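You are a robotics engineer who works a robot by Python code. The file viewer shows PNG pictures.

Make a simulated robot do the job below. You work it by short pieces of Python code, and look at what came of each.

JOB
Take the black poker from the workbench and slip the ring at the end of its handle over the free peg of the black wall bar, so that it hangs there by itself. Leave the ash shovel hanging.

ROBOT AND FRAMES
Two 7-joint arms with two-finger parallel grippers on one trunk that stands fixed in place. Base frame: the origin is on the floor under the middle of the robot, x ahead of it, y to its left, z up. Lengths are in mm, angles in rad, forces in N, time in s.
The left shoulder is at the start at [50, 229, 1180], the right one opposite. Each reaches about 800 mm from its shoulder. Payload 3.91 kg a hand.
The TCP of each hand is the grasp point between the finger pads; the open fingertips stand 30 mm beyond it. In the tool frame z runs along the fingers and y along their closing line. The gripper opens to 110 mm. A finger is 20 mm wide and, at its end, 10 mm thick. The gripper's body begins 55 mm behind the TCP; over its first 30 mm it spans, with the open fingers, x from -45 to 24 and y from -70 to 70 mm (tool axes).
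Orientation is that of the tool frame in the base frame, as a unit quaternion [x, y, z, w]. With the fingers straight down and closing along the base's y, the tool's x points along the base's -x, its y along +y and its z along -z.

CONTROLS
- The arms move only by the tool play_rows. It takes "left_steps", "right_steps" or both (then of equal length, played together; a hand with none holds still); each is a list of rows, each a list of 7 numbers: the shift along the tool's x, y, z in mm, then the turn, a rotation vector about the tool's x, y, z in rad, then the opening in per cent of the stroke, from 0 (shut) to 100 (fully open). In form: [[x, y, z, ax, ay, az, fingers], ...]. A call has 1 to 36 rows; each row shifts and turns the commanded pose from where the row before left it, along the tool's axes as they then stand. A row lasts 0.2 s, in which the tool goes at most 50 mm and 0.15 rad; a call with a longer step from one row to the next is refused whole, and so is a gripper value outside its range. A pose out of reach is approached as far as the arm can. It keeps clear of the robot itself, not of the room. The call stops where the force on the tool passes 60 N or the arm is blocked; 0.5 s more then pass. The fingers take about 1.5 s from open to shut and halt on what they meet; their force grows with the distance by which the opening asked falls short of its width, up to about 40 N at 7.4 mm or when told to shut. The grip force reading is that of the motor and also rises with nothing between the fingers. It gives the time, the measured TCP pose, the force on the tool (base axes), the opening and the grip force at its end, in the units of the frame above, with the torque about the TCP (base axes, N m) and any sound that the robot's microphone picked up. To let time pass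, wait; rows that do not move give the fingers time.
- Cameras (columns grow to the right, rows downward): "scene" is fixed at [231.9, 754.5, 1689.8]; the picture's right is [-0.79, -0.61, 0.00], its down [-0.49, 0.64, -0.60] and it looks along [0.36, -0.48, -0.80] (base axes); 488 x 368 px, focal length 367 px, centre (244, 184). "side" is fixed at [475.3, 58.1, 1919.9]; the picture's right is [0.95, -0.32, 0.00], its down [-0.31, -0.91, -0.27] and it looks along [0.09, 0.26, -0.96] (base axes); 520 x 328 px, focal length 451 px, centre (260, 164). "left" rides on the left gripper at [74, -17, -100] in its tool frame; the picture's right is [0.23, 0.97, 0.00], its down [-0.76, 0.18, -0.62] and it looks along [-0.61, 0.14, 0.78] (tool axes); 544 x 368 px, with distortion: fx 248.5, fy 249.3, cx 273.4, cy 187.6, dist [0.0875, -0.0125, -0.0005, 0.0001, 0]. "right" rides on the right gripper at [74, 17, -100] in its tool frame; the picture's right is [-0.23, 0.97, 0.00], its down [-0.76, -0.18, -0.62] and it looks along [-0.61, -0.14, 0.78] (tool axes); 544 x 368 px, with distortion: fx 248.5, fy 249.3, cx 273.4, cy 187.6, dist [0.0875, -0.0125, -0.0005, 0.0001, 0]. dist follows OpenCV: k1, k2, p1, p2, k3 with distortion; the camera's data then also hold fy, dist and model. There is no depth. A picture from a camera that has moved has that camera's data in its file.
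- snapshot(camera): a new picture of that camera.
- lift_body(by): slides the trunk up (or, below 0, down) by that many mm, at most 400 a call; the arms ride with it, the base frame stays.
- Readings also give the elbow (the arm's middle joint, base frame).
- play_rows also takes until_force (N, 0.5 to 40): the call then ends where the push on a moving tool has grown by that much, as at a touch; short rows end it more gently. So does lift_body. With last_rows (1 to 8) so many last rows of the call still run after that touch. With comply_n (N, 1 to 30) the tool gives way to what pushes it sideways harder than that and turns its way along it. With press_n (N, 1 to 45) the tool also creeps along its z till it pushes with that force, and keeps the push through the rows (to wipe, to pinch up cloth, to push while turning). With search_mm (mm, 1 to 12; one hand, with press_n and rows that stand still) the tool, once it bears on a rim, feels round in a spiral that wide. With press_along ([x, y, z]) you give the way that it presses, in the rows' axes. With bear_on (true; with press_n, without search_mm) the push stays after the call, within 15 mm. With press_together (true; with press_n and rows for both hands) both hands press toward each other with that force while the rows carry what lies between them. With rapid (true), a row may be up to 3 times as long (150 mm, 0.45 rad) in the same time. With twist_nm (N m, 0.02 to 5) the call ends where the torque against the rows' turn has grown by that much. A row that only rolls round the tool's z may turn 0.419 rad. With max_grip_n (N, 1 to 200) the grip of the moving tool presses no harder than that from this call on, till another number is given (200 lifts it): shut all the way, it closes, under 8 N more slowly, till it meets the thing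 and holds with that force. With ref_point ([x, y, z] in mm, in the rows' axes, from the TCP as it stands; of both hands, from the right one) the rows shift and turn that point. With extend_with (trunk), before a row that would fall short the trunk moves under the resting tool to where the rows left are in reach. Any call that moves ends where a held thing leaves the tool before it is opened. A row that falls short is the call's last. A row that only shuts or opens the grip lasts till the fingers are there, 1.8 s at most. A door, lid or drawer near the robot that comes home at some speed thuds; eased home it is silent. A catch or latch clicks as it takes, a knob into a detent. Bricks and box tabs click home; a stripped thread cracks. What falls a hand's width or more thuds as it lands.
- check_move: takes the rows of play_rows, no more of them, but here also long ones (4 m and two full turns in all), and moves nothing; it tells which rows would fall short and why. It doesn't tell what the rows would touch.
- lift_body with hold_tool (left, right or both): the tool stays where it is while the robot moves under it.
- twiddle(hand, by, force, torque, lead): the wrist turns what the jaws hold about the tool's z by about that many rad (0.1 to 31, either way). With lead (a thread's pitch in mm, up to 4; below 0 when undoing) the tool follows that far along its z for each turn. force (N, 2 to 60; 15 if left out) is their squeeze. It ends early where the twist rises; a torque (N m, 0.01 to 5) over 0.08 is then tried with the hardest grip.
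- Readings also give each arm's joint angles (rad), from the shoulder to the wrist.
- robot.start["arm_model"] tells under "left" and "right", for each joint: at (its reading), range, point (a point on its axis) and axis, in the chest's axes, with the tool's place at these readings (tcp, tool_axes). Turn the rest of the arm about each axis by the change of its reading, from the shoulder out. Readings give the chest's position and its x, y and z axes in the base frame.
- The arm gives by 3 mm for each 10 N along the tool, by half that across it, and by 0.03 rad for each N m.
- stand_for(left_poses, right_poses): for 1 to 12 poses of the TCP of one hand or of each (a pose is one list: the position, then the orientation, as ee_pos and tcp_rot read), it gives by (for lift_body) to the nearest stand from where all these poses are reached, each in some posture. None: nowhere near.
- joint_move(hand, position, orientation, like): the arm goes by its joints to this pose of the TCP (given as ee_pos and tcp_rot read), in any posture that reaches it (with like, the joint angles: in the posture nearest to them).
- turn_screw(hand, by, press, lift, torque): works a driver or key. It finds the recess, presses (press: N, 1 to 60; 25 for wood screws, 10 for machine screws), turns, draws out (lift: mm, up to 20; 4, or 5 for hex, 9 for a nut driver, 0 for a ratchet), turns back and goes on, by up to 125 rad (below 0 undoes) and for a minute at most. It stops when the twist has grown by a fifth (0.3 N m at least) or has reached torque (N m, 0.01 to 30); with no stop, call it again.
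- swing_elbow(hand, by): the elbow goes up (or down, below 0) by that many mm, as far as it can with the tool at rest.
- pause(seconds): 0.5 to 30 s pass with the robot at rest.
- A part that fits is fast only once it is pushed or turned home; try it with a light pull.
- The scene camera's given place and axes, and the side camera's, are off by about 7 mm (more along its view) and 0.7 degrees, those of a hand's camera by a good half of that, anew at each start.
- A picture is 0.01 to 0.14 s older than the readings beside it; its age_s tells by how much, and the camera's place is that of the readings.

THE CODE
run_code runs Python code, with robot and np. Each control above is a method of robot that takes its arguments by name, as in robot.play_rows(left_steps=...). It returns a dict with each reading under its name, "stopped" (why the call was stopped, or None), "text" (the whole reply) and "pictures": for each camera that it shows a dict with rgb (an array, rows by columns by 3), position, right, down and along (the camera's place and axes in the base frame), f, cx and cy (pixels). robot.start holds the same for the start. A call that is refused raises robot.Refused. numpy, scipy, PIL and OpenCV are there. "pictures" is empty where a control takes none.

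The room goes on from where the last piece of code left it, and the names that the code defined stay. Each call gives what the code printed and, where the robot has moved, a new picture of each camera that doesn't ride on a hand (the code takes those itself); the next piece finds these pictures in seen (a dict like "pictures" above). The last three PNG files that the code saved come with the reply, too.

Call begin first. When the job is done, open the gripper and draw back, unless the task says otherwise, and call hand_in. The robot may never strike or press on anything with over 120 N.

Request:
begin()

```text
The code runs in /workdir/runs/start0.
time_s: 0.0
left_ee_pos: [419.3, 408.8, 1116.4]
left_tcp_rot: [-0.001, 1.0, 0.0, 0.0]
left_wrist_force: [0.6, -0.6, -0.2]
left_torque: [-0.03, 0.01, -0.04]
left_grip_width: 109.9
left_grasp_force: 0.1
left_joint angles: [-0.445, 2.058, 0.517, 1.717, 2.005, -1.529, 0.367]
left_elbow: [131.6, 499.1, 1310.3]
right_ee_pos: [502.6, -49.8, 1126.8]
right_tcp_rot: [0.0, 1.0, 0.0, 0.0]
right_wrist_force: [-0.1, 0.3, 0.9]
right_torque: [0.0, -0.04, -0.02]
right_grip_width: 109.8
right_grasp_force: 0.0
right_joint angles: [1.737, 0.274, -1.374, 1.318, -1.473, 1.843, -2.068]
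right_elbow: [350.6, -293.3, 1234.8]
trunk travel left (down, up): [-400.0, 103.0]
chest position: [-0.1, 1.0, 1179.6]
chest axes: [[1.0, 0.0, 0.0], [0.0, 1.0, 0.0], [0.0, 0.0, 1.0]]
at 0 s; pictures: scene, side
```

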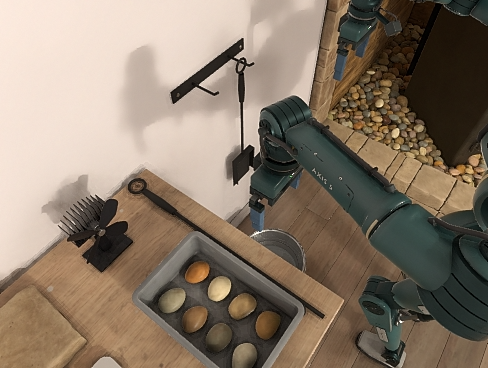

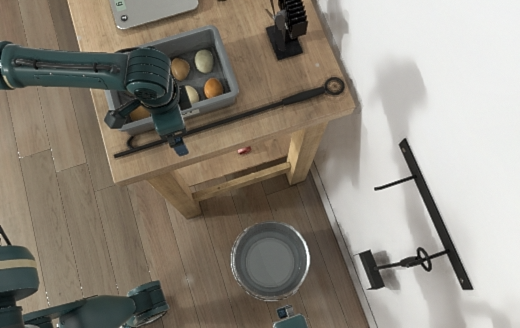

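```python
from PIL import Image
import cv2, json
print(robot.start.keys())
print({k:v for k,v in robot.start.items() if k not in('pictures','text')})
P={}
for c in ['scene','side','left','right']:
    r=robot.snapshot(camera=c)
    p=r['pictures'][c]; P[c]=p
    print(c,{k:v for k,v in p.items() if k!='rgb'})
def up(rgb,s,name):
    im=Image.fromarray(np.asarray(rgb).astype(np.uint8)); im=im.resize((int(im.width*s),int(im.height*s)),Image.LANCZOS); im.save(name)
up(P['scene']['rgb'],3,'scene.png');up(P['side']['rgb'],3,'side.png')
up(np.vstack([P['left']['rgb'],P['right']['rgb']]),2,'hands.png')
```

```text
dict_keys(['stopped', 'text', 'time_s', 'left_ee_pos', 'left_tcp_rot', 'left_wrist_force', 'left_torque', 'left_grip_width', 'left_grasp_force', 'left_joint angles', 'left_elbow', 'right_ee_pos', 'right_tcp_rot', 'right_wrist_force', 'right_torque', 'right_grip_width', 'right_grasp_force', 'right_joint angles', 'right_elbow', 'trunk travel left (down, up)', 'chest position', 'chest axes', 'pictures', 'arm_model'])
{'stopped': None, 'time_s': 0.0, 'left_ee_pos': [419.3, 408.8, 1116.4], 'left_tcp_rot': [-0.001, 1.0, 0.0, 0.0], 'left_wrist_force': [0.6, -0.6, -0.2], 'left_torque': [-0.03, 0.01, -0.04], 'left_grip_width': 109.9, 'left_grasp_force': 0.1, 'left_joint angles': [-0.445, 2.058, 0.517, 1.717, 2.005, -1.529, 0.367], 'left_elbow': [131.6, 499.1, 1310.3], 'right_ee_pos': [502.6, -49.8, 1126.8], 'right_tcp_rot': [0.0, 1.0, 0.0, 0.0], 'right_wrist_force': [-0.1, 0.3, 0.9], 'right_torque': [0.0, -0.04, -0.02], 'right_grip_width': 109.8, 'right_grasp_force': 0.0, 'right_joint angles': [1.737, 0.274, -1.374, 1.318, -1.473, 1.843, -2.068], 'right_elbow': [350.6, -293.3, 1234.8], 'trunk travel left (down, up)': [-400.0, 103.0], 'chest position': [-0.1, 1.0, 1179.6], 'chest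 axes': [[1.0, 0.0, 0.0], [0.0, 1.0, 0.0], [0.0, 0.0, 1.0]], 'arm_model': {'left': {'at': [-0.44506, 2.05757, 0.51627, 1.71671, 2.00503, -1.52838, 0.36634], 'range': [[-1.15192, 2.96706], [-0.40143, 2.56563], [-2.56563, 2.56563], [0.03491, 2.51327], [-2.86234, 2.86234], [-2.00713, 2.00713], [-3.00197, 3.00197]], 'point': [[50.0, 164.6, 0.0], [50.0, 229.0, 0.0], [68.7, 311.2, 39.3], [131.9, 498.4, 131.3], [228.3, 480.9, 135.7], [418.6, 408.1, 127.1], [418.7, 408.1, 72.1]], 'axis': [[0.0, -1.0, 0.0], [0.9026, 0.0, -0.4305], [-0.2014, -0.8838, -0.4223], [0.1147, 0.4069, -0.9063], [-0.9332, 0.3569, 0.0421], [-0.3573, -0.934, -0.0003], [-0.0003, -0.0002, 1.0]], 'slides': [False, False, False, False, False, False, False], 'tcp': [418.7, 408.1, -62.9], 'tool_axes': [[-1.0, -0.001, -0.0003], [-0.001, 1.0, 0.0002], [0.0003, 0.0002, -1.0]]}, 'right': {'at': [1.7366, 0.27367, -1.37357, 1.31807, -1.47253, 1.84324, -2.06752], 'range': [[-1.15192, 2.96706], [-0.40143, 2.56563], [-2.56563, 2.56563], [0.03491, 2.51327], [-2.86234, 2.86234], [-2.00713, 2.00713], [-3.00197, 3.00197]], 'point': [[50.0, -164.6, 0.0], [50.0, -229.0, 0.0], [138.3, -254.1, 14.8], [349.0, -293.9, 54.0], [410.3, -222.6, 81.8], [503.9, -49.9, 136.7], [504.0, -49.9, 81.7]], 'axis': [[0.0, -1.0, 0.0], [0.1651, 0.0, -0.9863], [0.9496, -0.2702, 0.159], [-0.2141, -0.1886, 0.9584], [0.4592, 0.8466, 0.2692], [-0.879, 0.4768, -0.0002], [0.0002, -0.0001, -1.0]], 'slides': [False, False, False, False, False, False, False], 'tcp': [504.0, -49.9, -53.3], 'tool_axes': [[-1.0, 0.0002, -0.0002], [0.0002, 1.0, -0.0001], [0.0002, -0.0001, -1.0]]}}}
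scene {'position': array([ 231.9,  754.5, 1689.8]), 'right': array([-0.7948, -0.6069,  0.    ]), 'down': array([-0.4856,  0.6359, -0.5998]), 'along': array([ 0.364 , -0.4767, -0.8001]), 'f': 367.1, 'cx': 244.0, 'cy': 184.0, 'age_s': 0.098}
side {'position': array([ 475.3,   58.1, 1919.9]), 'right': array([ 0.9469, -0.3215,  0.    ]), 'down': array([-0.3092, -0.9105, -0.2744]), 'along': array([ 0.0882,  0.2598, -0.9616]), 'f': 450.6, 'cx': 260.0, 'cy': 164.0, 'age_s': 0.117}
left {'position': array([ 345.3,  390.6, 1217.3]), 'right': array([-0.2274,  0.9738, -0.0012]), 'down': array([0.7622, 0.1787, 0.6221]), 'along': array([ 0.606 ,  0.1407, -0.7829]), 'f': 248.5, 'cx': 273.4, 'cy': 187.6, 'fy': 249.3, 'dist': array([ 0.0875, -0.0125, -0.0005,  0.0001,  0.    ]), 'model': 'radial', 'age_s': 0.124}
right {'position': array([ 431.1,  -32.4, 1226.2]), 'right': array([ 0.2274,  0.9738, -0.0011]), 'down': array([ 0.7619, -0.1772,  0.623 ]), 'along': array([ 0.6065, -0.1426, -0.7822]), 'f': 248.5, 'cx': 273.4, 'cy': 187.6, 'fy': 249.3, 'dist': array([ 0.0875, -0.0125, -0.0005,  0.0001,  0.    ]), 'model': 'radial', 'age_s': 0.121}
at 0 s; pictures: scene.png, side.png, hands.png
```

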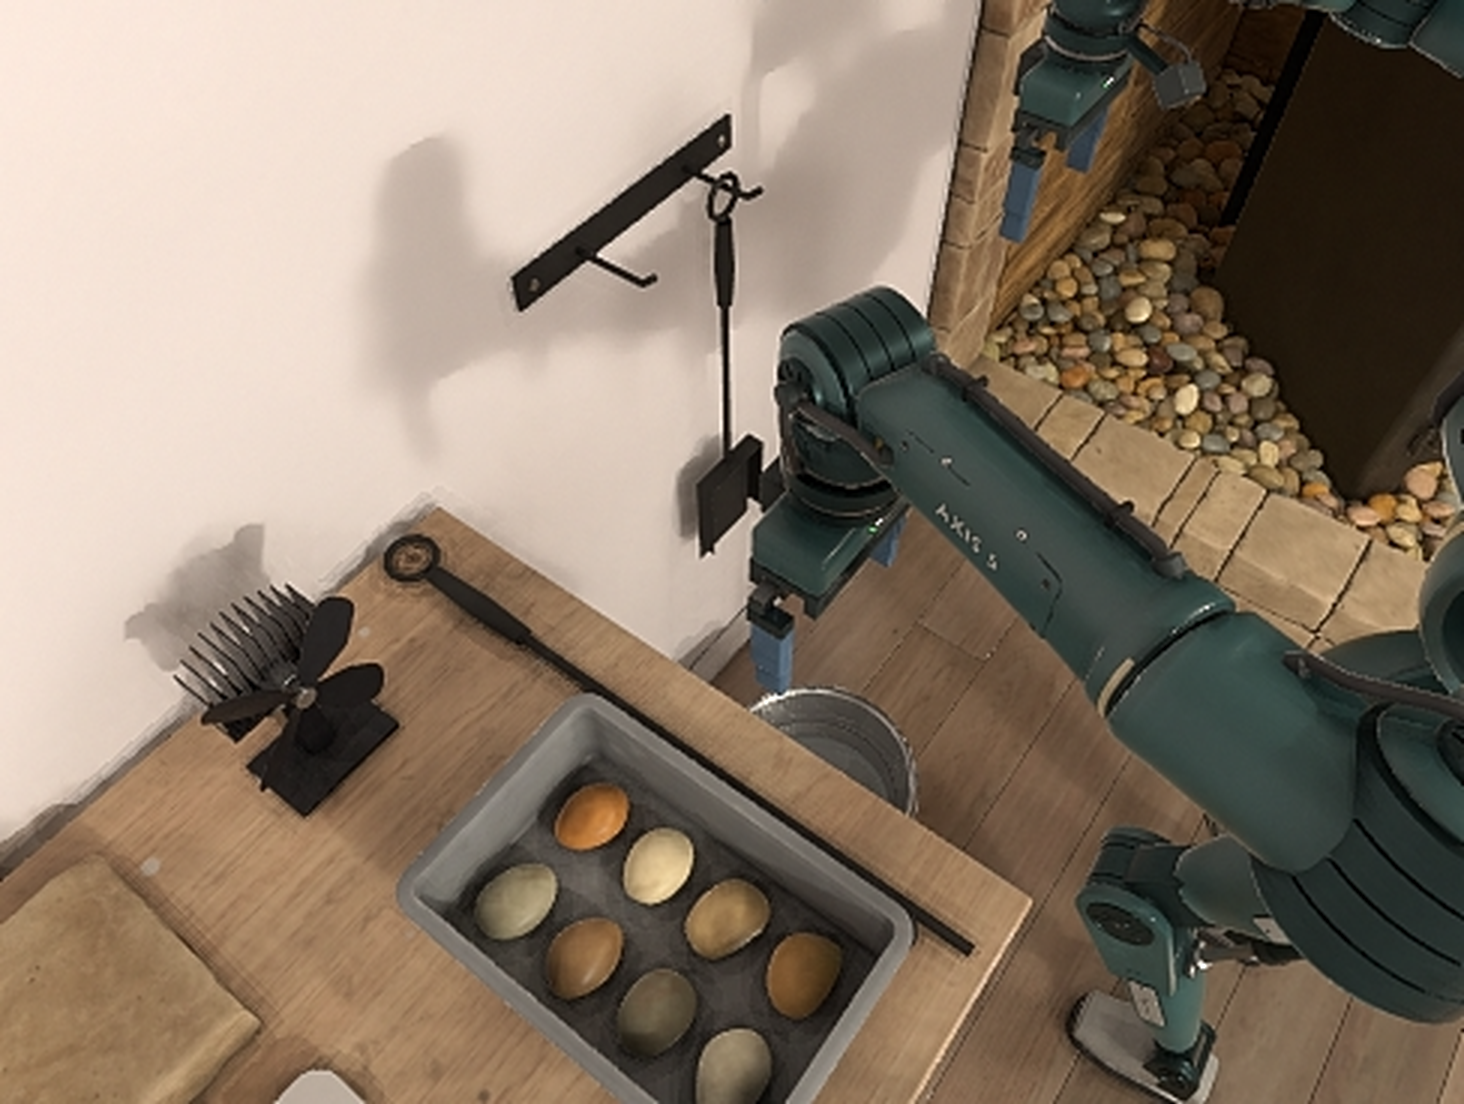

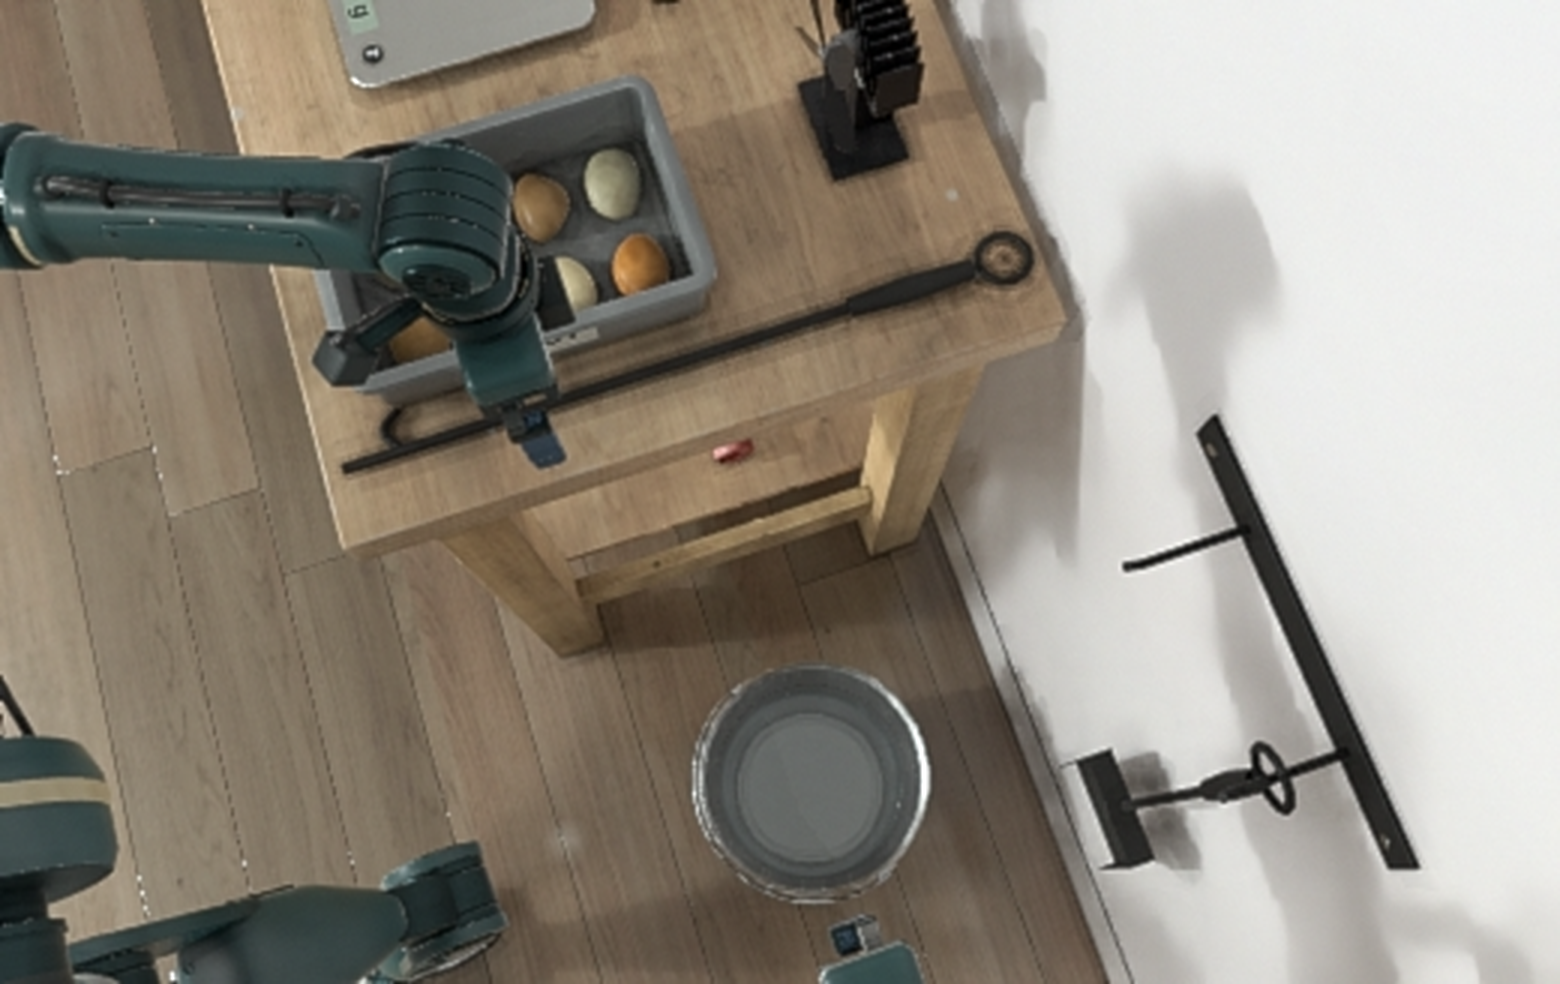

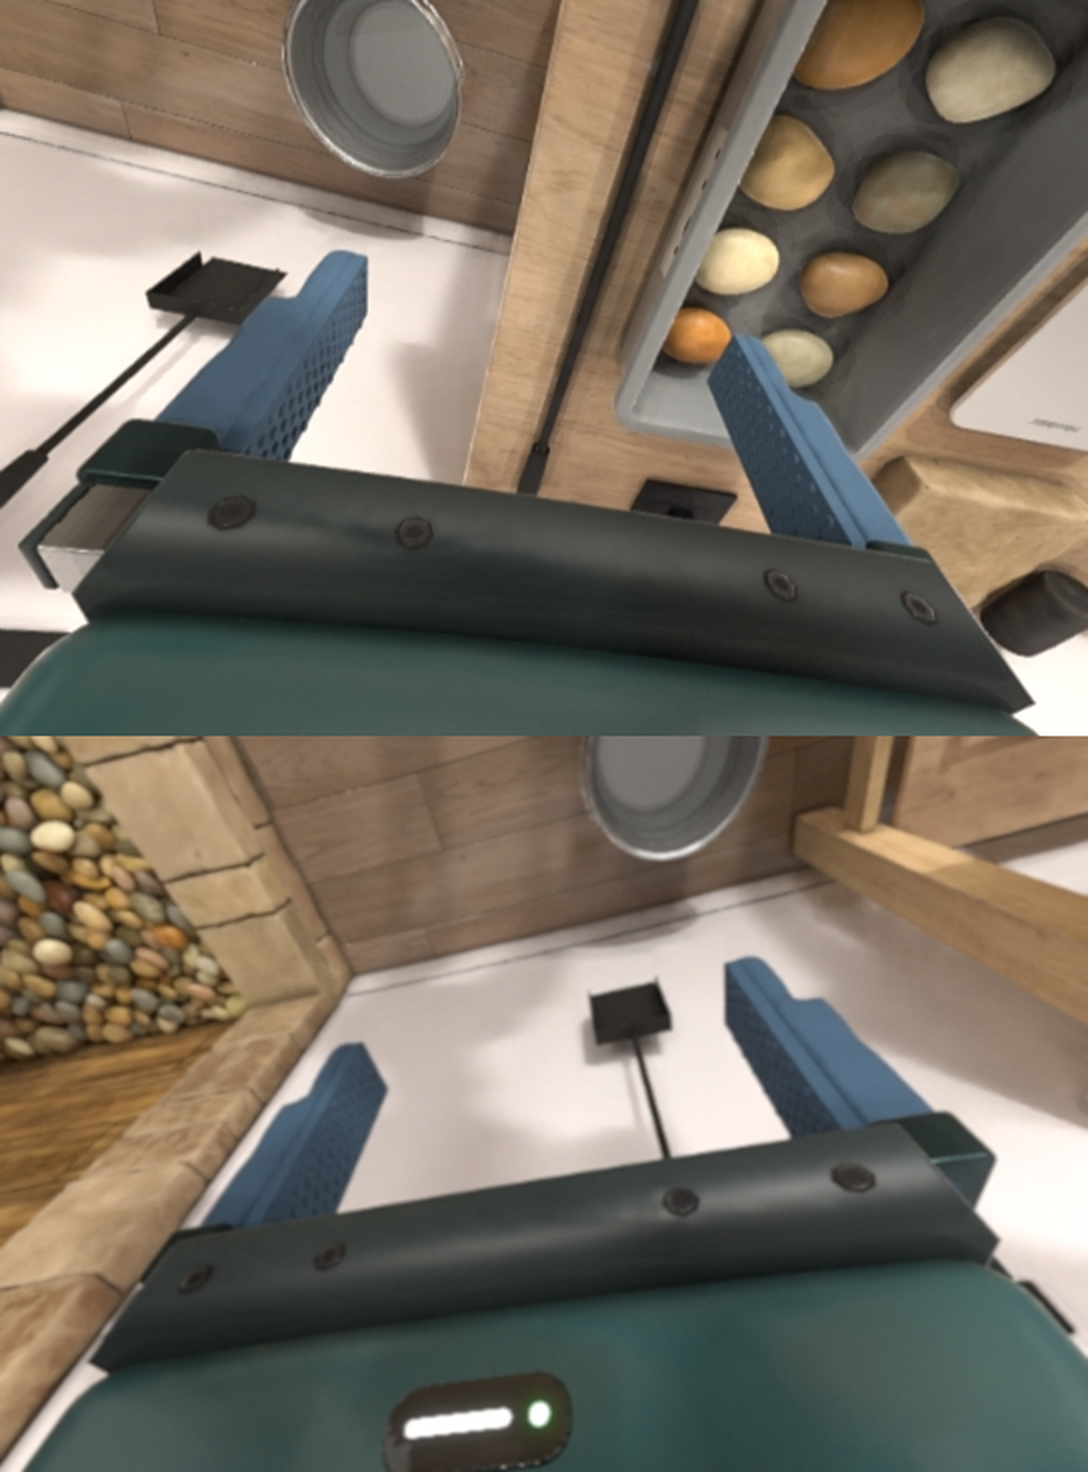

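```python
from scipy.spatial.transform import Rotation as Rot
np.set_printoptions(precision=1,suppress=True)
def ray(p,u,v):
    if 'dist' in p:
        K=np.array([[p['f'],0,p['cx']],[0,p['fy'],p['cy']],[0,0,1.]])
        x,y=cv2.undistortPoints(np.array([[[u,v]]],float),K,np.array(p['dist'],float))[0,0]
    else:
        x,y=(u-p['cx'])/p['f'],(v-p['cy'])/p['f']
    d=x*np.array(p['right'])+y*np.array(p['down'])+np.array(p['along'])
    return np.array(p['position'],float),d/np.linalg.norm(d)
def proj(p,X):
    d=np.array(X,float)-p['position']
    c=np.array([d@p['right'],d@p['down'],d@p['along']])
    x,y=c[0]/c[2],c[1]/c[2]
    if 'dist' in p:
        k1,k2,p1,p2,k3=p['dist']; r2=x*x+y*y; s=1+k1*r2+k2*r2*r2+k3*r2**3
        x,y=x*s+2*p1*x*y+p2*(r2+2*x*x), y*s+p1*(r2+2*y*y)+2*p2*x*y
        return np.array([p['cx']+p['f']*x,p['cy']+p['fy']*y])
    return np.array([p['cx']+p['f']*x,p['cy']+p['f']*y])
def tri(rays):
    A=np.zeros((3,3));b=np.zeros(3)
    for o,d in rays:
        M=np.eye(3)-np.outer(d,d);A+=M;b+=M@o
    X=np.linalg.solve(A,b)
    return X,np.array([np.linalg.norm(np.cross(X-o,d)) for o,d in rays])
def s3(u,s=3): return (u+0.5)/s-0.5
pts={'ring':((411,557),(1003,257)),'tip':((972,950),(344,468)),'hj':((528,638),(848,307)),'pegroot':((583,255),(1245,531)),'pegelbow':((645,283),(1135,566)),'pegtip':((655,277),(1126,567)),
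'c1':((438,507),(1062,322)),'c2':((1031,902),(343,548)),'peg2root':((687,172),(1343,758)),'shring':((723,196),(1272,778)),'screw1':((534,286),(1211,450)),'screw2':((722,140),(1386,843)),'egg':((592,816),(641,264)),'traycorner':((588,695),(712,280))}
for k,(a,b) in pts.items():
    print(k,*tri([ray(P['scene'],s3(a[0]),s3(a[1])),ray(P['side'],s3(b[0]),s3(b[1]))]))
```

```text
ring [807.4 464.7 909. ] [2.9 2.9]
tip [247.2 461.9 903.2] [2.7 2.7]
hj [670.6 463.2 906.6] [0.4 0.4]
pegroot [ 848.   172.8 1034.7] [3.3 3.3]
pegelbow [ 767.9  174.4 1042. ] [5.6 5.6]
pegtip [ 757.1  173.6 1054. ] [4.6 4.6]
c1 [839.8 402.8 892.8] [5.6 5.6]
c2 [229.7 402.2 894.5] [1.9 1.9]
peg2root [ 847.3   15.  1037.3] [6. 6.]
shring [ 800.5   17.6 1031.3] [5.5 5.5]
screw1 [ 850.4  233.6 1036.1] [4.9 4.9]
screw2 [ 847.   -41.3 1044.5] [5.6 5.6]
egg [521.4 550.8 911.2] [0.8 0.8]
traycorner [567.4 494.5 965. ] [0.1 0.1]
at 0 s; pictures: none, as the robot has not moved
```

```python
state=dict(robot.start)
def upd(r):
    for k,v in r.items():
        if k not in('pictures','text'): state[k]=v
    return r
def pose(h): return np.array(state[h+'_ee_pos'],float),Rot.from_quat(state[h+'_tcp_rot'])
def mkrows(p0,R0,p1,R1,g,step=25,astep=0.08,n=None):
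    p1=np.array(p1,float)
    dv=(R0.inv()*R1).as_rotvec()
    if n is None: n=max(1,int(np.ceil(np.linalg.norm(p1-p0)/step)),int(np.ceil(np.linalg.norm(dv)/astep)))
    rows=[]
    for i in range(n):
        Ri=R0*Rot.from_rotvec(dv*i/n)
        rows.append([*map(float,Ri.inv().apply((p1-p0)/n)),*map(float,dv/n),float(g)])
    return rows
G={'left':100,'right':100}
def show(r,h):
    print('stop:',r['stopped'],'| t',r.get('time_s'),'pos',r[h+'_ee_pos'],'rot',r[h+'_tcp_rot'],'F',r[h+'_wrist_force'],'T',r[h+'_torque'],'w',r[h+'_grip_width'],'gf',r[h+'_grasp_force'],'elbow',r[h+'_elbow'],'q',r[h+'_joint angles'],'chest',r.get('chest position'))
    for l in r['text'].split('\n'):
        if any(s in l.lower() for s in('sound','short','heard','thud','click')): print('  >>',l)
def move(h,p1,R1=None,g=None,step=25,astep=0.08,check=False,**kw):
    p0,R0=pose(h)
    if R1 is None:R1=R0
    if g is None:g=G[h]
    rows=mkrows(p0,R0,p1,R1,g,step,astep)
    if check:
        print(robot.check_move(**{h+'_steps':rows})['text']);return
    G[h]=g
    r=upd(robot.play_rows(**{h+'_steps':rows},**kw));show(r,h);return r
def snap(c,name=None,s=2):
    r=robot.snapshot(camera=c);p=r['pictures'][c]
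    if name: up(p['rgb'],s,name)
    return p
def crop(p,box,s,name,gamma=1.0):
    a=np.asarray(p['rgb'])[box[1]:box[3],box[0]:box[2]].astype(float)
    a=255*(a/255)**gamma
    up(a,s,name)
DOWN=Rot.from_quat([0,1,0,0])
move('left',[560,463,1100],DOWN,check=True)
r=move('left',[560,463,1100],DOWN)
print(r['text'])
L1=snap('left','l1.png',2.5)
```

```text
every row is in reach
stop: None | t 1.9 pos [560.5, 458.7, 1101.6] rot [-0.001, 1.0, -0.001, -0.001] F [0.2, 1.0, -0.2] T [-0.01, -0.01, -0.01] w 109.9 gf 0.0 elbow [261.3, 422.6, 1295.8] q [-0.998, 2.426, 0.674, 0.86, 2.21, -1.51, -0.072] chest [-0.1, 1.0, 1179.6]
time_s: 1.9
left_ee_pos: [560.5, 458.7, 1101.6]
left_tcp_rot: [-0.001, 1.0, -0.001, -0.001]
left_wrist_force: [0.2, 1.0, -0.2]
left_torque: [-0.01, -0.01, -0.01]
left_grip_width: 109.9
left_grasp_force: 0.0
left_joint angles: [-0.998, 2.426, 0.674, 0.86, 2.21, -1.51, -0.072]
left_elbow: [261.3, 422.6, 1295.8]
right_ee_pos: [502.6, -49.8, 1126.8]
right_tcp_rot: [0.0, 1.0, 0.0, 0.0]
right_wrist_force: [0.7, 0.8, 0.0]
right_torque: [0.01, -0.03, 0.0]
right_grip_width: 109.8
right_grasp_force: 0.0
right_joint angles: [1.737, 0.274, -1.374, 1.318, -1.473, 1.843, -2.068]
right_elbow: [350.6, -293.3, 1234.8]
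left joints allow a turn about the tool's z of: [2.967, -3.142]
trunk travel left (down, up): [-400.0, 103.0]
chest position: [-0.1, 1.0, 1179.6]
chest axes: [[1.0, 0.0, 0.0], [0.0, 1.0, 0.0], [0.0, 0.0, 1.0]]
at 2 s; pictures: scene, side, l1.png
```

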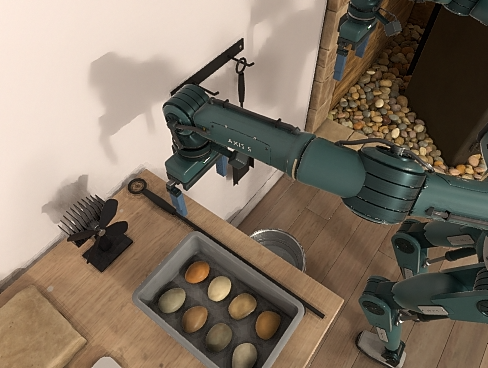

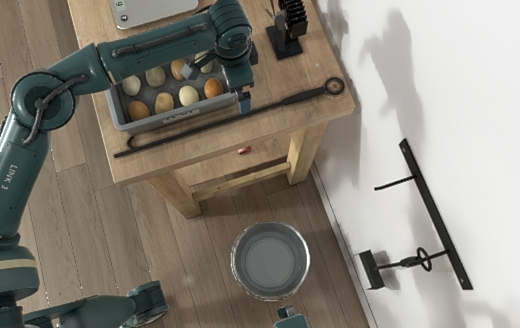

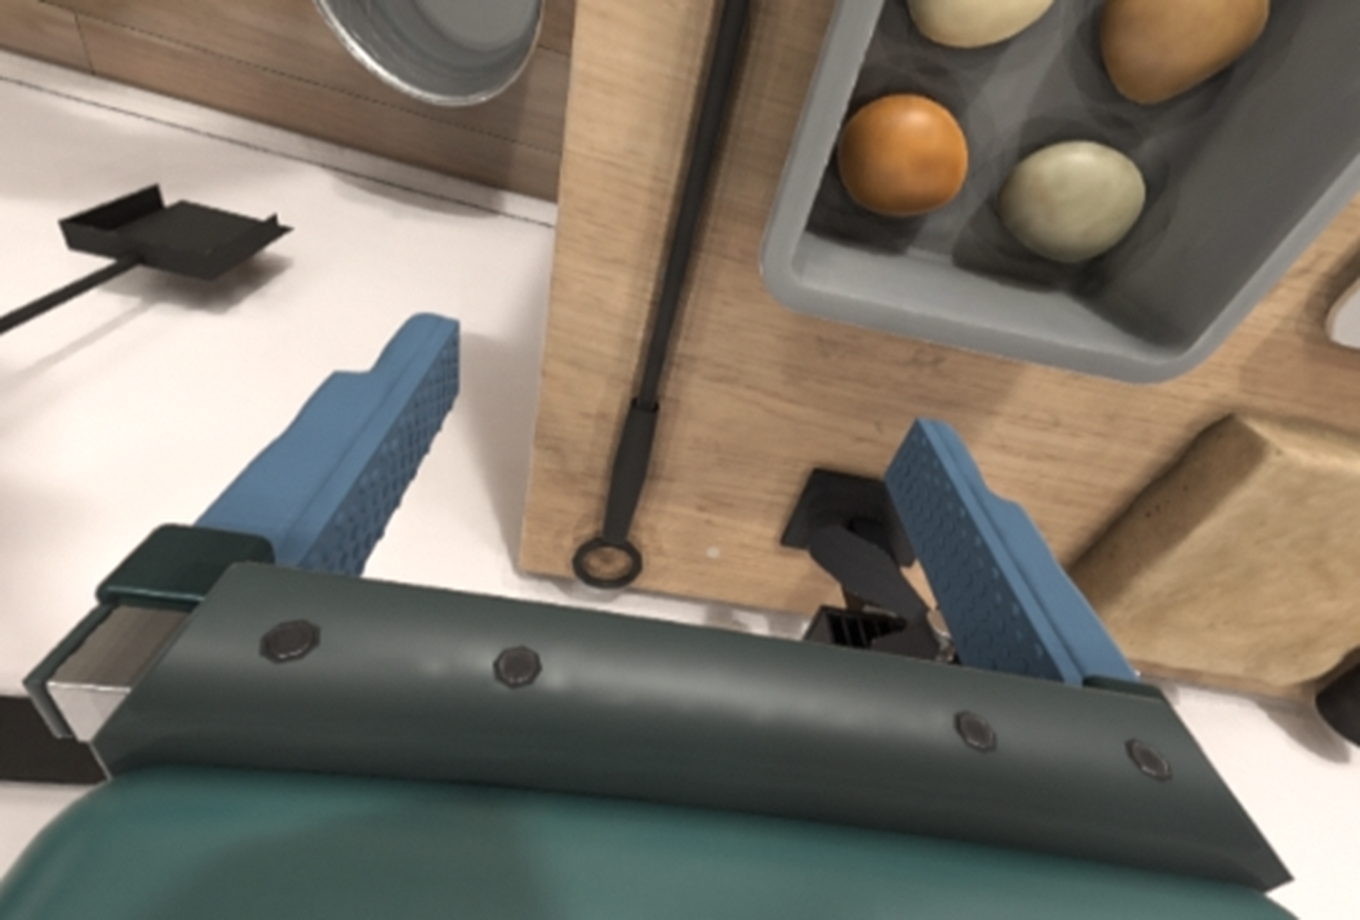

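```python
def onz(p,u,v,z):
    o,d=ray(p,u,v);return o+d*(z-o[2])/d[2]
def onx(p,u,v,x):
    o,d=ray(p,u,v);return o+d*(x-o[0])/d[0]
s=2.5
print(L1['position'])
for k,(u,v) in {'ring':(607,562),'hj':(645,405)}.items():
    a,b=pts[k]
    print(k,*tri([ray(P['scene'],s3(a[0]),s3(a[1])),ray(P['side'],s3(b[0]),s3(b[1])),ray(L1,s3(u,s),s3(v,s))]),onz(L1,s3(u,s),s3(v,s),905))
print('shaft',onz(L1,s3(731,s),s3(10,s),904),onz(L1,s3(688,s),s3(220,s),904))
print('tray',onz(L1,s3(762,s),s3(260,s),965),onz(L1,s3(830,s),s3(10,s),965),onz(L1,s3(830,s),s3(322,s),965))
print('ring edges',onz(L1,s3(572,s),s3(560,s),905),onz(L1,s3(642,s),s3(565,s),905),onz(L1,s3(584,s),s3(560,s),905),onz(L1,s3(631,s),s3(565,s),905))
r=upd(robot.pause(seconds=0.5));show(r,'left')
r=move('left',[570,463,1020],DOWN,g=40)
r=upd(robot.pause(seconds=1));show(r,'left')
L2=snap('left','l2.png',2.5)
```

```text
[ 486.2  443.1 1202.1]
ring [807.8 464.  906.5] [4.  2.2 2.3] [806.7 462.5 905. ]
hj [670.9 463.3 908.5] [1.1 1.5 2.1] [675.6 464.  905. ]
shaft [498.2 463.5 904. ] [573.9 464.8 904. ]
tray [563.7 491.2 965. ] [489.4 488.2 965. ] [581.5 525.8 965. ]
ring edges [810.1 438.9 905. ] [804.3 486.6 905. ] [808.3 446.9 905. ] [806.  479.2 905. ]
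stop: None | t 2.4 pos [560.2, 461.4, 1100.8] rot [-0.001, 1.0, 0.0, 0.0] F [0.5, -0.4, -0.7] T [0.03, 0.0, 0.01] w 109.9 gf 0.1 elbow [261.3, 422.6, 1295.8] q [-0.997, 2.424, 0.672, 0.862, 2.208, -1.506, -0.072] chest [-0.2, 1.0, 1179.6]
stop: None | t 3.7 pos [570.1, 463.3, 1020.4] rot [-0.001, 1.0, 0.0, -0.001] F [0.4, -0.3, 0.9] T [0.02, -0.04, -0.01] w 43.6 gf 0.1 elbow [276.4, 421.8, 1261.8] q [-1.166, 2.423, 0.688, 0.841, 2.213, -1.363, -0.086] chest [-0.2, 0.9, 1179.6]
stop: None | t 4.7 pos [570.0, 463.5, 1020.7] rot [-0.001, 1.0, 0.0, -0.001] F [-0.4, 0.0, 0.5] T [0.0, 0.0, 0.01] w 43.6 gf 0.0 elbow [278.8, 424.2, 1264.1] q [-1.164, 2.423, 0.686, 0.843, 2.211, -1.363, -0.084] chest [-0.1, 1.0, 1179.6]
at 5 s; pictures: scene, side, l2.png
```

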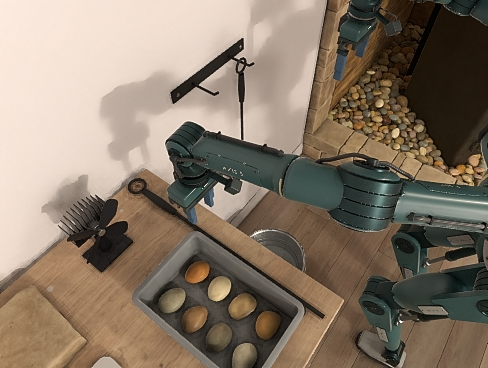

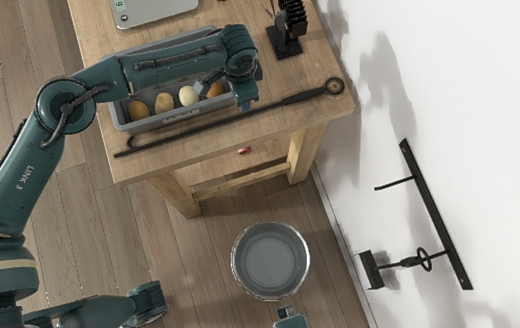

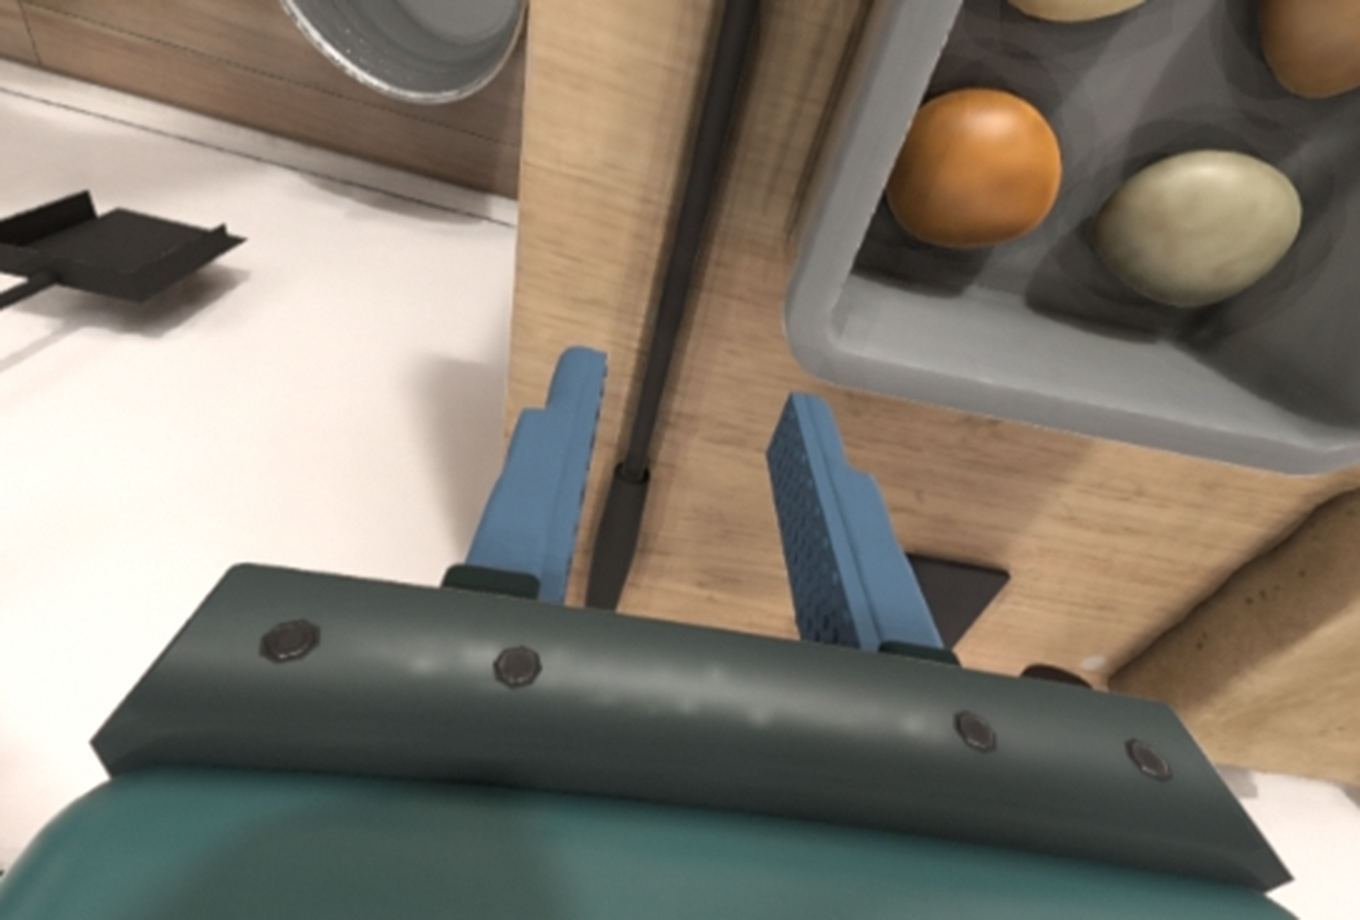

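```python
s=2.5
print('hj',*tri([ray(L1,s3(645,s),s3(405,s)),ray(L2,s3(632,s),s3(473,s))]))
print('egg',*tri([ray(L1,s3(903,s),s3(155,s)),ray(L2,s3(973,s),s3(168,s))]))
print('fanbase',*tri([ray(L1,s3(815,s),s3(469,s)),ray(P['side'],s3(836),s3(178))]))
print('shaft',onz(L2,s3(741,s),s3(10,s),904),onz(L2,s3(682,s),s3(260,s),904),onz(L2,s3(632,s),s3(473,s),905))
for z in (955,965,975):
    print(z,'tray L1',onz(L1,s3(762,s),s3(260,s),z),onz(L1,s3(830,s),s3(322,s),z),onz(L1,s3(1140,s),s3(382,s),z),'L2',onz(L2,s3(783,s),s3(320,s),z),onz(L2,s3(860,s),s3(391,s),z),onz(L2,s3(1310,s),s3(473,s),z))
p0,R0=pose('left')
rows=mkrows(p0,R0,[602,463.5,1020],DOWN,30)+mkrows(np.array([602,463.5,1020]),DOWN,[602,463.5,925],DOWN,30)
print(robot.check_move(left_steps=rows)['text'])
HANG=Rot.from_rotvec([0,-np.pi/2,0])*DOWN
print(HANG.as_matrix(),HANG.as_quat())
q=list(HANG.as_quat())
print(robot.stand_for(left_poses=[[780,173,830]+q,[700,173,850]+q])['text'])
print(robot.stand_for(left_poses=[[600,463,925,0,1,0,0],[780,173,830]+q,[700,173,850]+q])['text'])
```

```text
hj [694.7 466.9 875. ] [0.8 0.8]
egg [527.8 549.1 902.5] [0.9 0.9]
fanbase [700.3 576.6 901.7] [1.8 1.8]
shaft [505.3 466.4 904. ] [574.  465.8 904. ] [670.5 465.4 905. ]
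955 tray L1 [566.9 493.2 955. ] [585.5 529.3 955. ] [583.8 671.2 955. ] L2 [565.8 493.3 955. ] [582.6 523.8 955. ] [580.7 673.2 955. ]
965 tray L1 [563.7 491.2 965. ] [581.5 525.8 965. ] [579.9 661.9 965. ] L2 [561.6 490.6 965. ] [577.4 519.2 965. ] [575.6 659.6 965. ]
975 tray L1 [560.4 489.2 975. ] [577.5 522.3 975. ] [575.9 652.7 975. ] L2 [557.5 487.9 975. ] [572.2 514.7 975. ] [570.5 646.  975. ]
left hand would fall short: row 2, 3, 4, 5, 6 (row 2: joint 1, 2 at its end (1 is at the shoulder); short by 16.0 mm and 0.0 rad; another posture of the arm reaches the last pose; with extend_with the robot looks for a place from which the rows are in reach)
[[-0.  0.  1.]
 [ 0.  1.  0.]
 [-1.  0. -0.]] [0.  0.7 0.  0.7]
by: -300.0
by: None
at 5 s; pictures: scene, side
```

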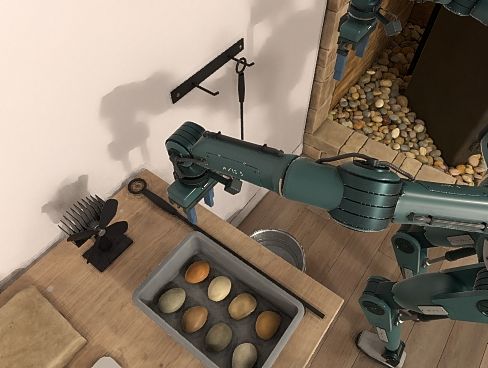

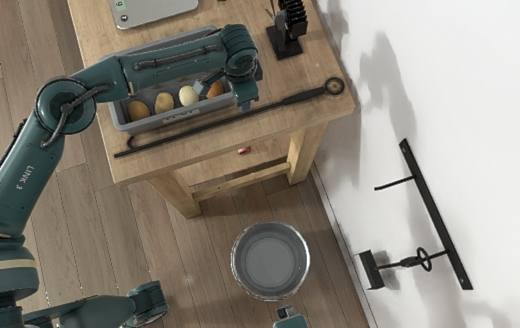

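```python
from scipy.optimize import least_squares
AM=robot.start['arm_model']
def fk(h,q,chest=(0,1,1179.6),full=False):
    m=AM[h];R=np.eye(3);t=np.zeros(3);ps=[]
    for i in range(7):
        p=np.array(m['point'][i]);ps.append(R@p+t+chest)
        Ri=Rot.from_rotvec(np.array(m['axis'][i])/np.linalg.norm(m['axis'][i])*(q[i]-m['at'][i])).as_matrix()
        t=t+R@(p-Ri@p);R=R@Ri
    pos=R@np.array(m['tcp'])+t+chest
    Rt=Rot.from_matrix(R@np.array(m['tool_axes']).T)
    return (pos,Rt,ps) if full else (pos,Rt)
pp,RR,ps=fk('left',state['left_joint angles'],full=True);print(pp,RR.as_quat(),ps[3],state['left_ee_pos'],state['left_elbow'])
def iks(h,p,R,chest,n=40,seed=0):
    rg=np.array(AM[h]['range']);rs=np.random.RandomState(seed);out=[]
    for _ in range(n):
        q0=rs.uniform(rg[:,0],rg[:,1])
        def f(q):
            a,b=fk(h,q,chest);return np.r_[(a-p)/100,(b*R.inv()).as_rotvec()]
        s=least_squares(f,q0,bounds=(rg[:,0],rg[:,1]),max_nfev=60)
        if s.cost<1e-6:
            out.append((np.min(np.minimum(s.x-rg[:,0],rg[:,1]-s.x)),s.x,fk(h,s.x,chest,True)[2][3]))
    out.sort(key=lambda a:-a[0]);return out
def pr(o,k=8):
    for m,q,e in o[:k]: print('  %.2f'%m,np.array2string(q,precision=2),e)
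print('grasp');pr(iks('left',np.array([600,464,925]),DOWN,(0,1,1179.6),30),14)
print('hang');pr(iks('left',np.array([780,173,830]),HANG,(0,1,930),30),14)
```

```text
[ 571.   465.5 1020. ] [ 0.  1.  0. -0.] [ 278.1  424.6 1261. ] [570.0, 463.5, 1020.7] [278.8, 424.2, 1264.1]
grasp
  0.46 [ 1.39  0.64 -1.33  0.5   1.39 -1.51 -0.15] [ 307.4  398.9 1137.7]
  0.46 [ 1.35  0.63 -1.15  0.5   1.23 -1.55 -0.16] [ 307.3  396.6 1129.3]
  0.46 [1.56 0.18 1.99 0.49 1.2  1.37 2.5 ] [ 351.7  303.5 1168.5]
  0.46 [1.5  0.16 1.73 0.49 1.47 1.44 2.49] [ 351.8  299.1 1153.7]
  0.46 [1.39 0.16 1.34 0.49 1.88 1.54 2.5 ] [ 348.8  299.9 1131. ]
  0.44 [1.37 0.17 1.24 0.49 1.99 1.56 2.51] [ 347.4  301.5 1125.4]
  0.43 [ 1.31  0.61 -0.98  0.5   1.09 -1.58 -0.18] [ 307.9  393.3 1121.5]
  0.40 [ 1.6   0.61 -2.17  0.5   2.11 -1.33 -0.18] [ 314.4  393.2 1176.6]
  0.36 [ 1.24  0.55 -0.61  0.5   0.75 -1.65 -0.23] [ 310.8  382.3 1106.6]
  0.35 [ 1.23  0.54 -0.56  0.5   0.7  -1.66 -0.24] [ 311.5  380.2 1104.7]
  0.14 [ 1.65  0.24  2.42  0.5  -2.41 -1.27 -0.57] [ 347.9  317.9 1188.9]
  0.05 [ 1.29  0.6  -0.91  0.49 -2.12  1.59  2.95] [ 308.5  391.3 1118.8]
  0.01 [ 1.49  0.64 -1.7   0.49 -1.44  1.43  2.99] [ 309.3  399.4 1155.3]
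hang
  0.77 [ 1.22  0.37 -1.22  1.02 -0.38 -0.59  1.55] [330.2 324.3 834.5]
  0.72 [ 1.11  0.32 -0.98  1.02 -0.41 -0.54  1.36] [323.9 311.3 808. ]
  0.71 [ 1.11  0.31 -0.95  1.02 -0.42 -0.54  1.34] [323.3 309.7 805.6]
  0.70 [ 1.08  0.3  -0.9   1.02 -0.42 -0.53  1.29] [321.8 305.4 799.6]
  0.56 [ 0.96  0.16 -0.53  1.02 -0.43 -0.45  0.92] [311.9 268.6 767.4]
  0.35 [ 0.89 -0.05 -0.13  1.02 -0.34 -0.36  0.38] [302.8 212.3 750.3]
  0.14 [ 1.08  0.29 -0.89  1.02  2.72  0.53 -1.86] [321.6 304.8 799. ]
  0.14 [ 0.93  0.1  -0.41  1.02  2.72  0.42 -2.37] [308.9 253.2 759.9]
  0.13 [ 0.93  0.09 -0.39  1.02  2.73  0.42 -2.4 ] [308.3 250.  758.6]
  0.12 [ 1.15  0.34 -1.05  1.02  2.74  0.56 -1.72] [326.  316.  816.1]
at 5 s; pictures: none, as the robot has not moved
```

```python
r=move('left',[560,450,1100],DOWN,g=30)
r=move('left',[350,420,1200],DOWN)
o=iks('left',np.array([380,400,1200]),DOWN,(0,1,1179.6),40);pr(o,30)
```

```text
stop: None | t 5.9 pos [560.1, 450.5, 1099.7] rot [0.005, 1.0, -0.001, -0.001] F [0.0, 0.5, 0.1] T [0.03, -0.01, -0.02] w 32.4 gf 0.0 elbow [263.1, 425.9, 1299.3] q [-0.986, 2.419, 0.686, 0.915, 2.192, -1.496, -0.035] chest [-0.1, 1.0, 1179.6]
stop: None | t 8.3 pos [349.8, 418.8, 1199.1] rot [-0.001, 1.0, 0.001, 0.003] F [-1.0, -0.1, 0.2] T [-0.03, 0.01, 0.01] w 32.4 gf 0.1 elbow [80.2, 514.6, 1298.0] q [-0.08, 1.948, 0.48, 1.798, 2.039, -1.834, 0.4] chest [0.3, 0.3, 1179.6]
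  0.37 [-0.13  2.18  0.34  1.73  2.2  -1.63  0.32] [  91.8  479.9 1359.3]
  0.34 [-0.1   2.23  0.28  1.73  2.24 -1.6   0.3 ] [  88.8  472.3 1370.1]
  0.32 [-0.17  2.12  0.44  1.73  2.15 -1.69  0.36] [  96.7  489.6 1343.8]
  0.19 [ 2.72 -0.21  2.32  1.73  0.46  1.3   2.26] [ 186.5  179.2 1454. ]
  0.19 [-0.13  2.18  0.34  1.73 -0.94  1.63 -2.82] [  92.   480.1 1359.1]
  0.18 [-0.12  2.19  0.33  1.73 -0.94  1.63 -2.82] [  91.5  478.8 1361. ]
  0.04 [ 2.87 -0.05  2.53  1.73  0.21  1.22  2.48] [ 149.3  226.7 1474. ]
  0.03 [-0.71  1.9   1.21  1.73  1.92 -1.98  0.51] [ 132.7  517.  1265.2]
  0.01 [ 2.37  1.24 -1.86  1.73 -1.24  2.   -2.62] [ 135.9  517.6 1259.9]
  0.01 [ 1.82 -0.38  1.17  1.73  1.24  2.    1.67] [ 334.4  133.4 1258.9]
  0.00 [ 2.4  -0.4   1.89  1.73  0.82  1.52  1.96] [ 252.9  127.7 1391.4]
  0.00 [ 1.88 -0.4   1.25  1.73 -1.95 -1.94 -1.45] [ 327.2  127.2 1275.1]
  0.00 [ 2.35  1.25 -1.83  1.73  1.9  -2.01  0.52] [ 137.   517.8 1257.8]
  0.00 [ 1.81 -0.37  1.16  1.73 -1.9  -2.01 -1.47] [ 335.   133.9 1257.4]
  0.00 [ 1.81 -0.37  1.17  1.73  1.24  2.01  1.67] [ 335.   134.1 1257.5]
at 8 s; pictures: scene, side
```

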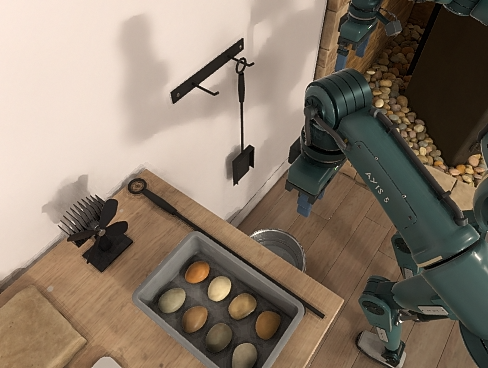

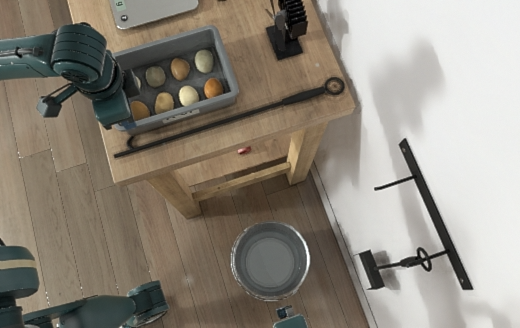

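```python
def iknear(h,p,R,chest,q0,w=0.02):
    rg=np.array(AM[h]['range']);q0=np.clip(np.array(q0,float),rg[:,0]+1e-3,rg[:,1]-1e-3)
    def f(q):
        a,b=fk(h,q,chest);return np.r_[(a-p)/100,(b*R.inv()).as_rotvec(),w*(q-q0)]
    s=least_squares(f,q0,bounds=(rg[:,0],rg[:,1]))
    return s.x,np.linalg.norm(fk(h,s.x,chest)[0]-p)
def pitch(deg): return Rot.from_rotvec([0,-np.radians(deg),0])*DOWN
qc=np.array(state['left_joint angles'])
for p,R in [((480,400,1130),pitch(0)),((520,380,1180),pitch(25)),((500,350,1160),pitch(20))]:
    q,e=iknear('left',np.array(p),R,(0,1,1179.6),[1.8,0.9,-1.6,1.3,1.6,-1.6,0.2]);print(p,np.array2string(q,precision=2),e)
    for t in np.linspace(0,1,7):
        a,b,ps=fk('left',qc+(q-qc)*t,full=True);print('   ',a,ps[3],np.array2string(b.as_matrix()[:,2],precision=2))
```

```text
(480, 400, 1130) [ 1.9   1.07 -1.59  1.45  1.7  -1.86  0.4 ] 0.008010611216753628
    [ 349.8  419.8 1198.9] [  77.5  514.8 1300.6] [ 0.01  0.   -1.  ]
    [ 338.5  469.9 1171.7] [  51.   531.2 1255.8] [ 0.04 -0.12 -0.99]
    [ 345.6  487.1 1132.1] [  54.2  539.3 1208.8] [ 0.06 -0.23 -0.97]
    [ 372.9  474.9 1098.6] [  83.8  538.8 1174.8] [ 0.04 -0.31 -0.95]
    [ 411.4  445.4 1084.6] [ 129.   530.1 1165.6] [ 0.   -0.3  -0.95]
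    [ 449.7  415.  1094.8] [ 175.3  514.2 1185.9] [-0.02 -0.2  -0.98]
    [ 480.  400. 1130.] [ 207.5  492.4 1233. ] [-0. -0. -1.]
(520, 380, 1180) [ 1.94  1.13 -1.5   1.61  1.54 -1.58  0.48] 0.010912569333457049
    [ 349.8  419.8 1198.9] [  77.5  514.8 1300.6] [ 0.01  0.   -1.  ]
    [ 346.6  466.  1178.1] [  49.7  530.4 1258.8] [ 0.11 -0.08 -0.99]
    [ 361.3  483.3 1147.6] [  50.5  538.8 1214.1] [ 0.18 -0.17 -0.97]
    [ 395.6  472.7 1123.8] [  76.6  539.5 1181.4] [ 0.24 -0.22 -0.95]
    [ 440.8  442.6 1119.4] [ 118.2  533.  1171.9] [ 0.28 -0.22 -0.93]
    [ 485.2  406.7 1138.4] [ 161.2  519.9 1190.5] [ 0.34 -0.15 -0.93]
    [ 520.  380. 1180.] [ 190.9  501.3 1234.8] [ 0.42 -0.   -0.91]
(500, 350, 1160) [ 1.92  1.11 -1.52  1.7   1.58 -1.62  0.59] 0.013055095274996318
    [ 349.8  419.8 1198.9] [  77.5  514.8 1300.6] [ 0.01  0.   -1.  ]
    [ 343.7  461.9 1174.5] [  50.1  530.6 1258. ] [ 0.09 -0.09 -0.99]
    [ 356.3  473.3 1141.4] [  51.6  538.9 1212.7] [ 0.15 -0.17 -0.97]
    [ 388.1  456.3 1116.1] [  78.6  539.4 1179.6] [ 0.19 -0.23 -0.95]
    [ 429.5  420.3 1109.9] [ 121.2  532.3 1170.1] [ 0.22 -0.23 -0.95]
    [ 469.1  379.7 1125.3] [ 165.1  518.4 1189.1] [ 0.26 -0.16 -0.95]
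    [ 500.  350. 1160.] [ 195.7  499.  1234. ] [ 0.34 -0.   -0.94]
at 8 s; pictures: none, as the robot has not moved
```

```python
r=upd(robot.joint_move(hand='left',position=[520,380,1180],orientation=list(map(float,pitch(25).as_quat())),like=[1.94,1.13,-1.5,1.61,1.54,-1.58,0.48]));show(r,'left')
r=upd(robot.pause(seconds=1));show(r,'left')
L3=snap('left','l3.png',2.5)
```

```text
stop: None | t 12.4 pos [521.0, 379.6, 1179.4] rot [-0.002, 0.977, 0.0, 0.213] F [0.7, -0.4, 0.6] T [-0.03, 0.0, 0.0] w 32.4 gf 0.1 elbow [195.9, 499.1, 1226.1] q [1.836, 1.124, -1.381, 1.609, 1.501, -1.613, 0.48] chest [0.2, -0.0, 1183.1]
stop: None | t 13.4 pos [520.1, 381.0, 1180.1] rot [-0.002, 0.977, -0.001, 0.213] F [-0.2, -0.2, 0.7] T [-0.01, 0.02, -0.01] w 32.4 gf 0.0 elbow [194.2, 500.3, 1223.6] q [1.836, 1.122, -1.379, 1.607, 1.501, -1.616, 0.48] chest [-0.1, 0.1, 1183.1]
at 13 s; pictures: scene, side, l3.png
```

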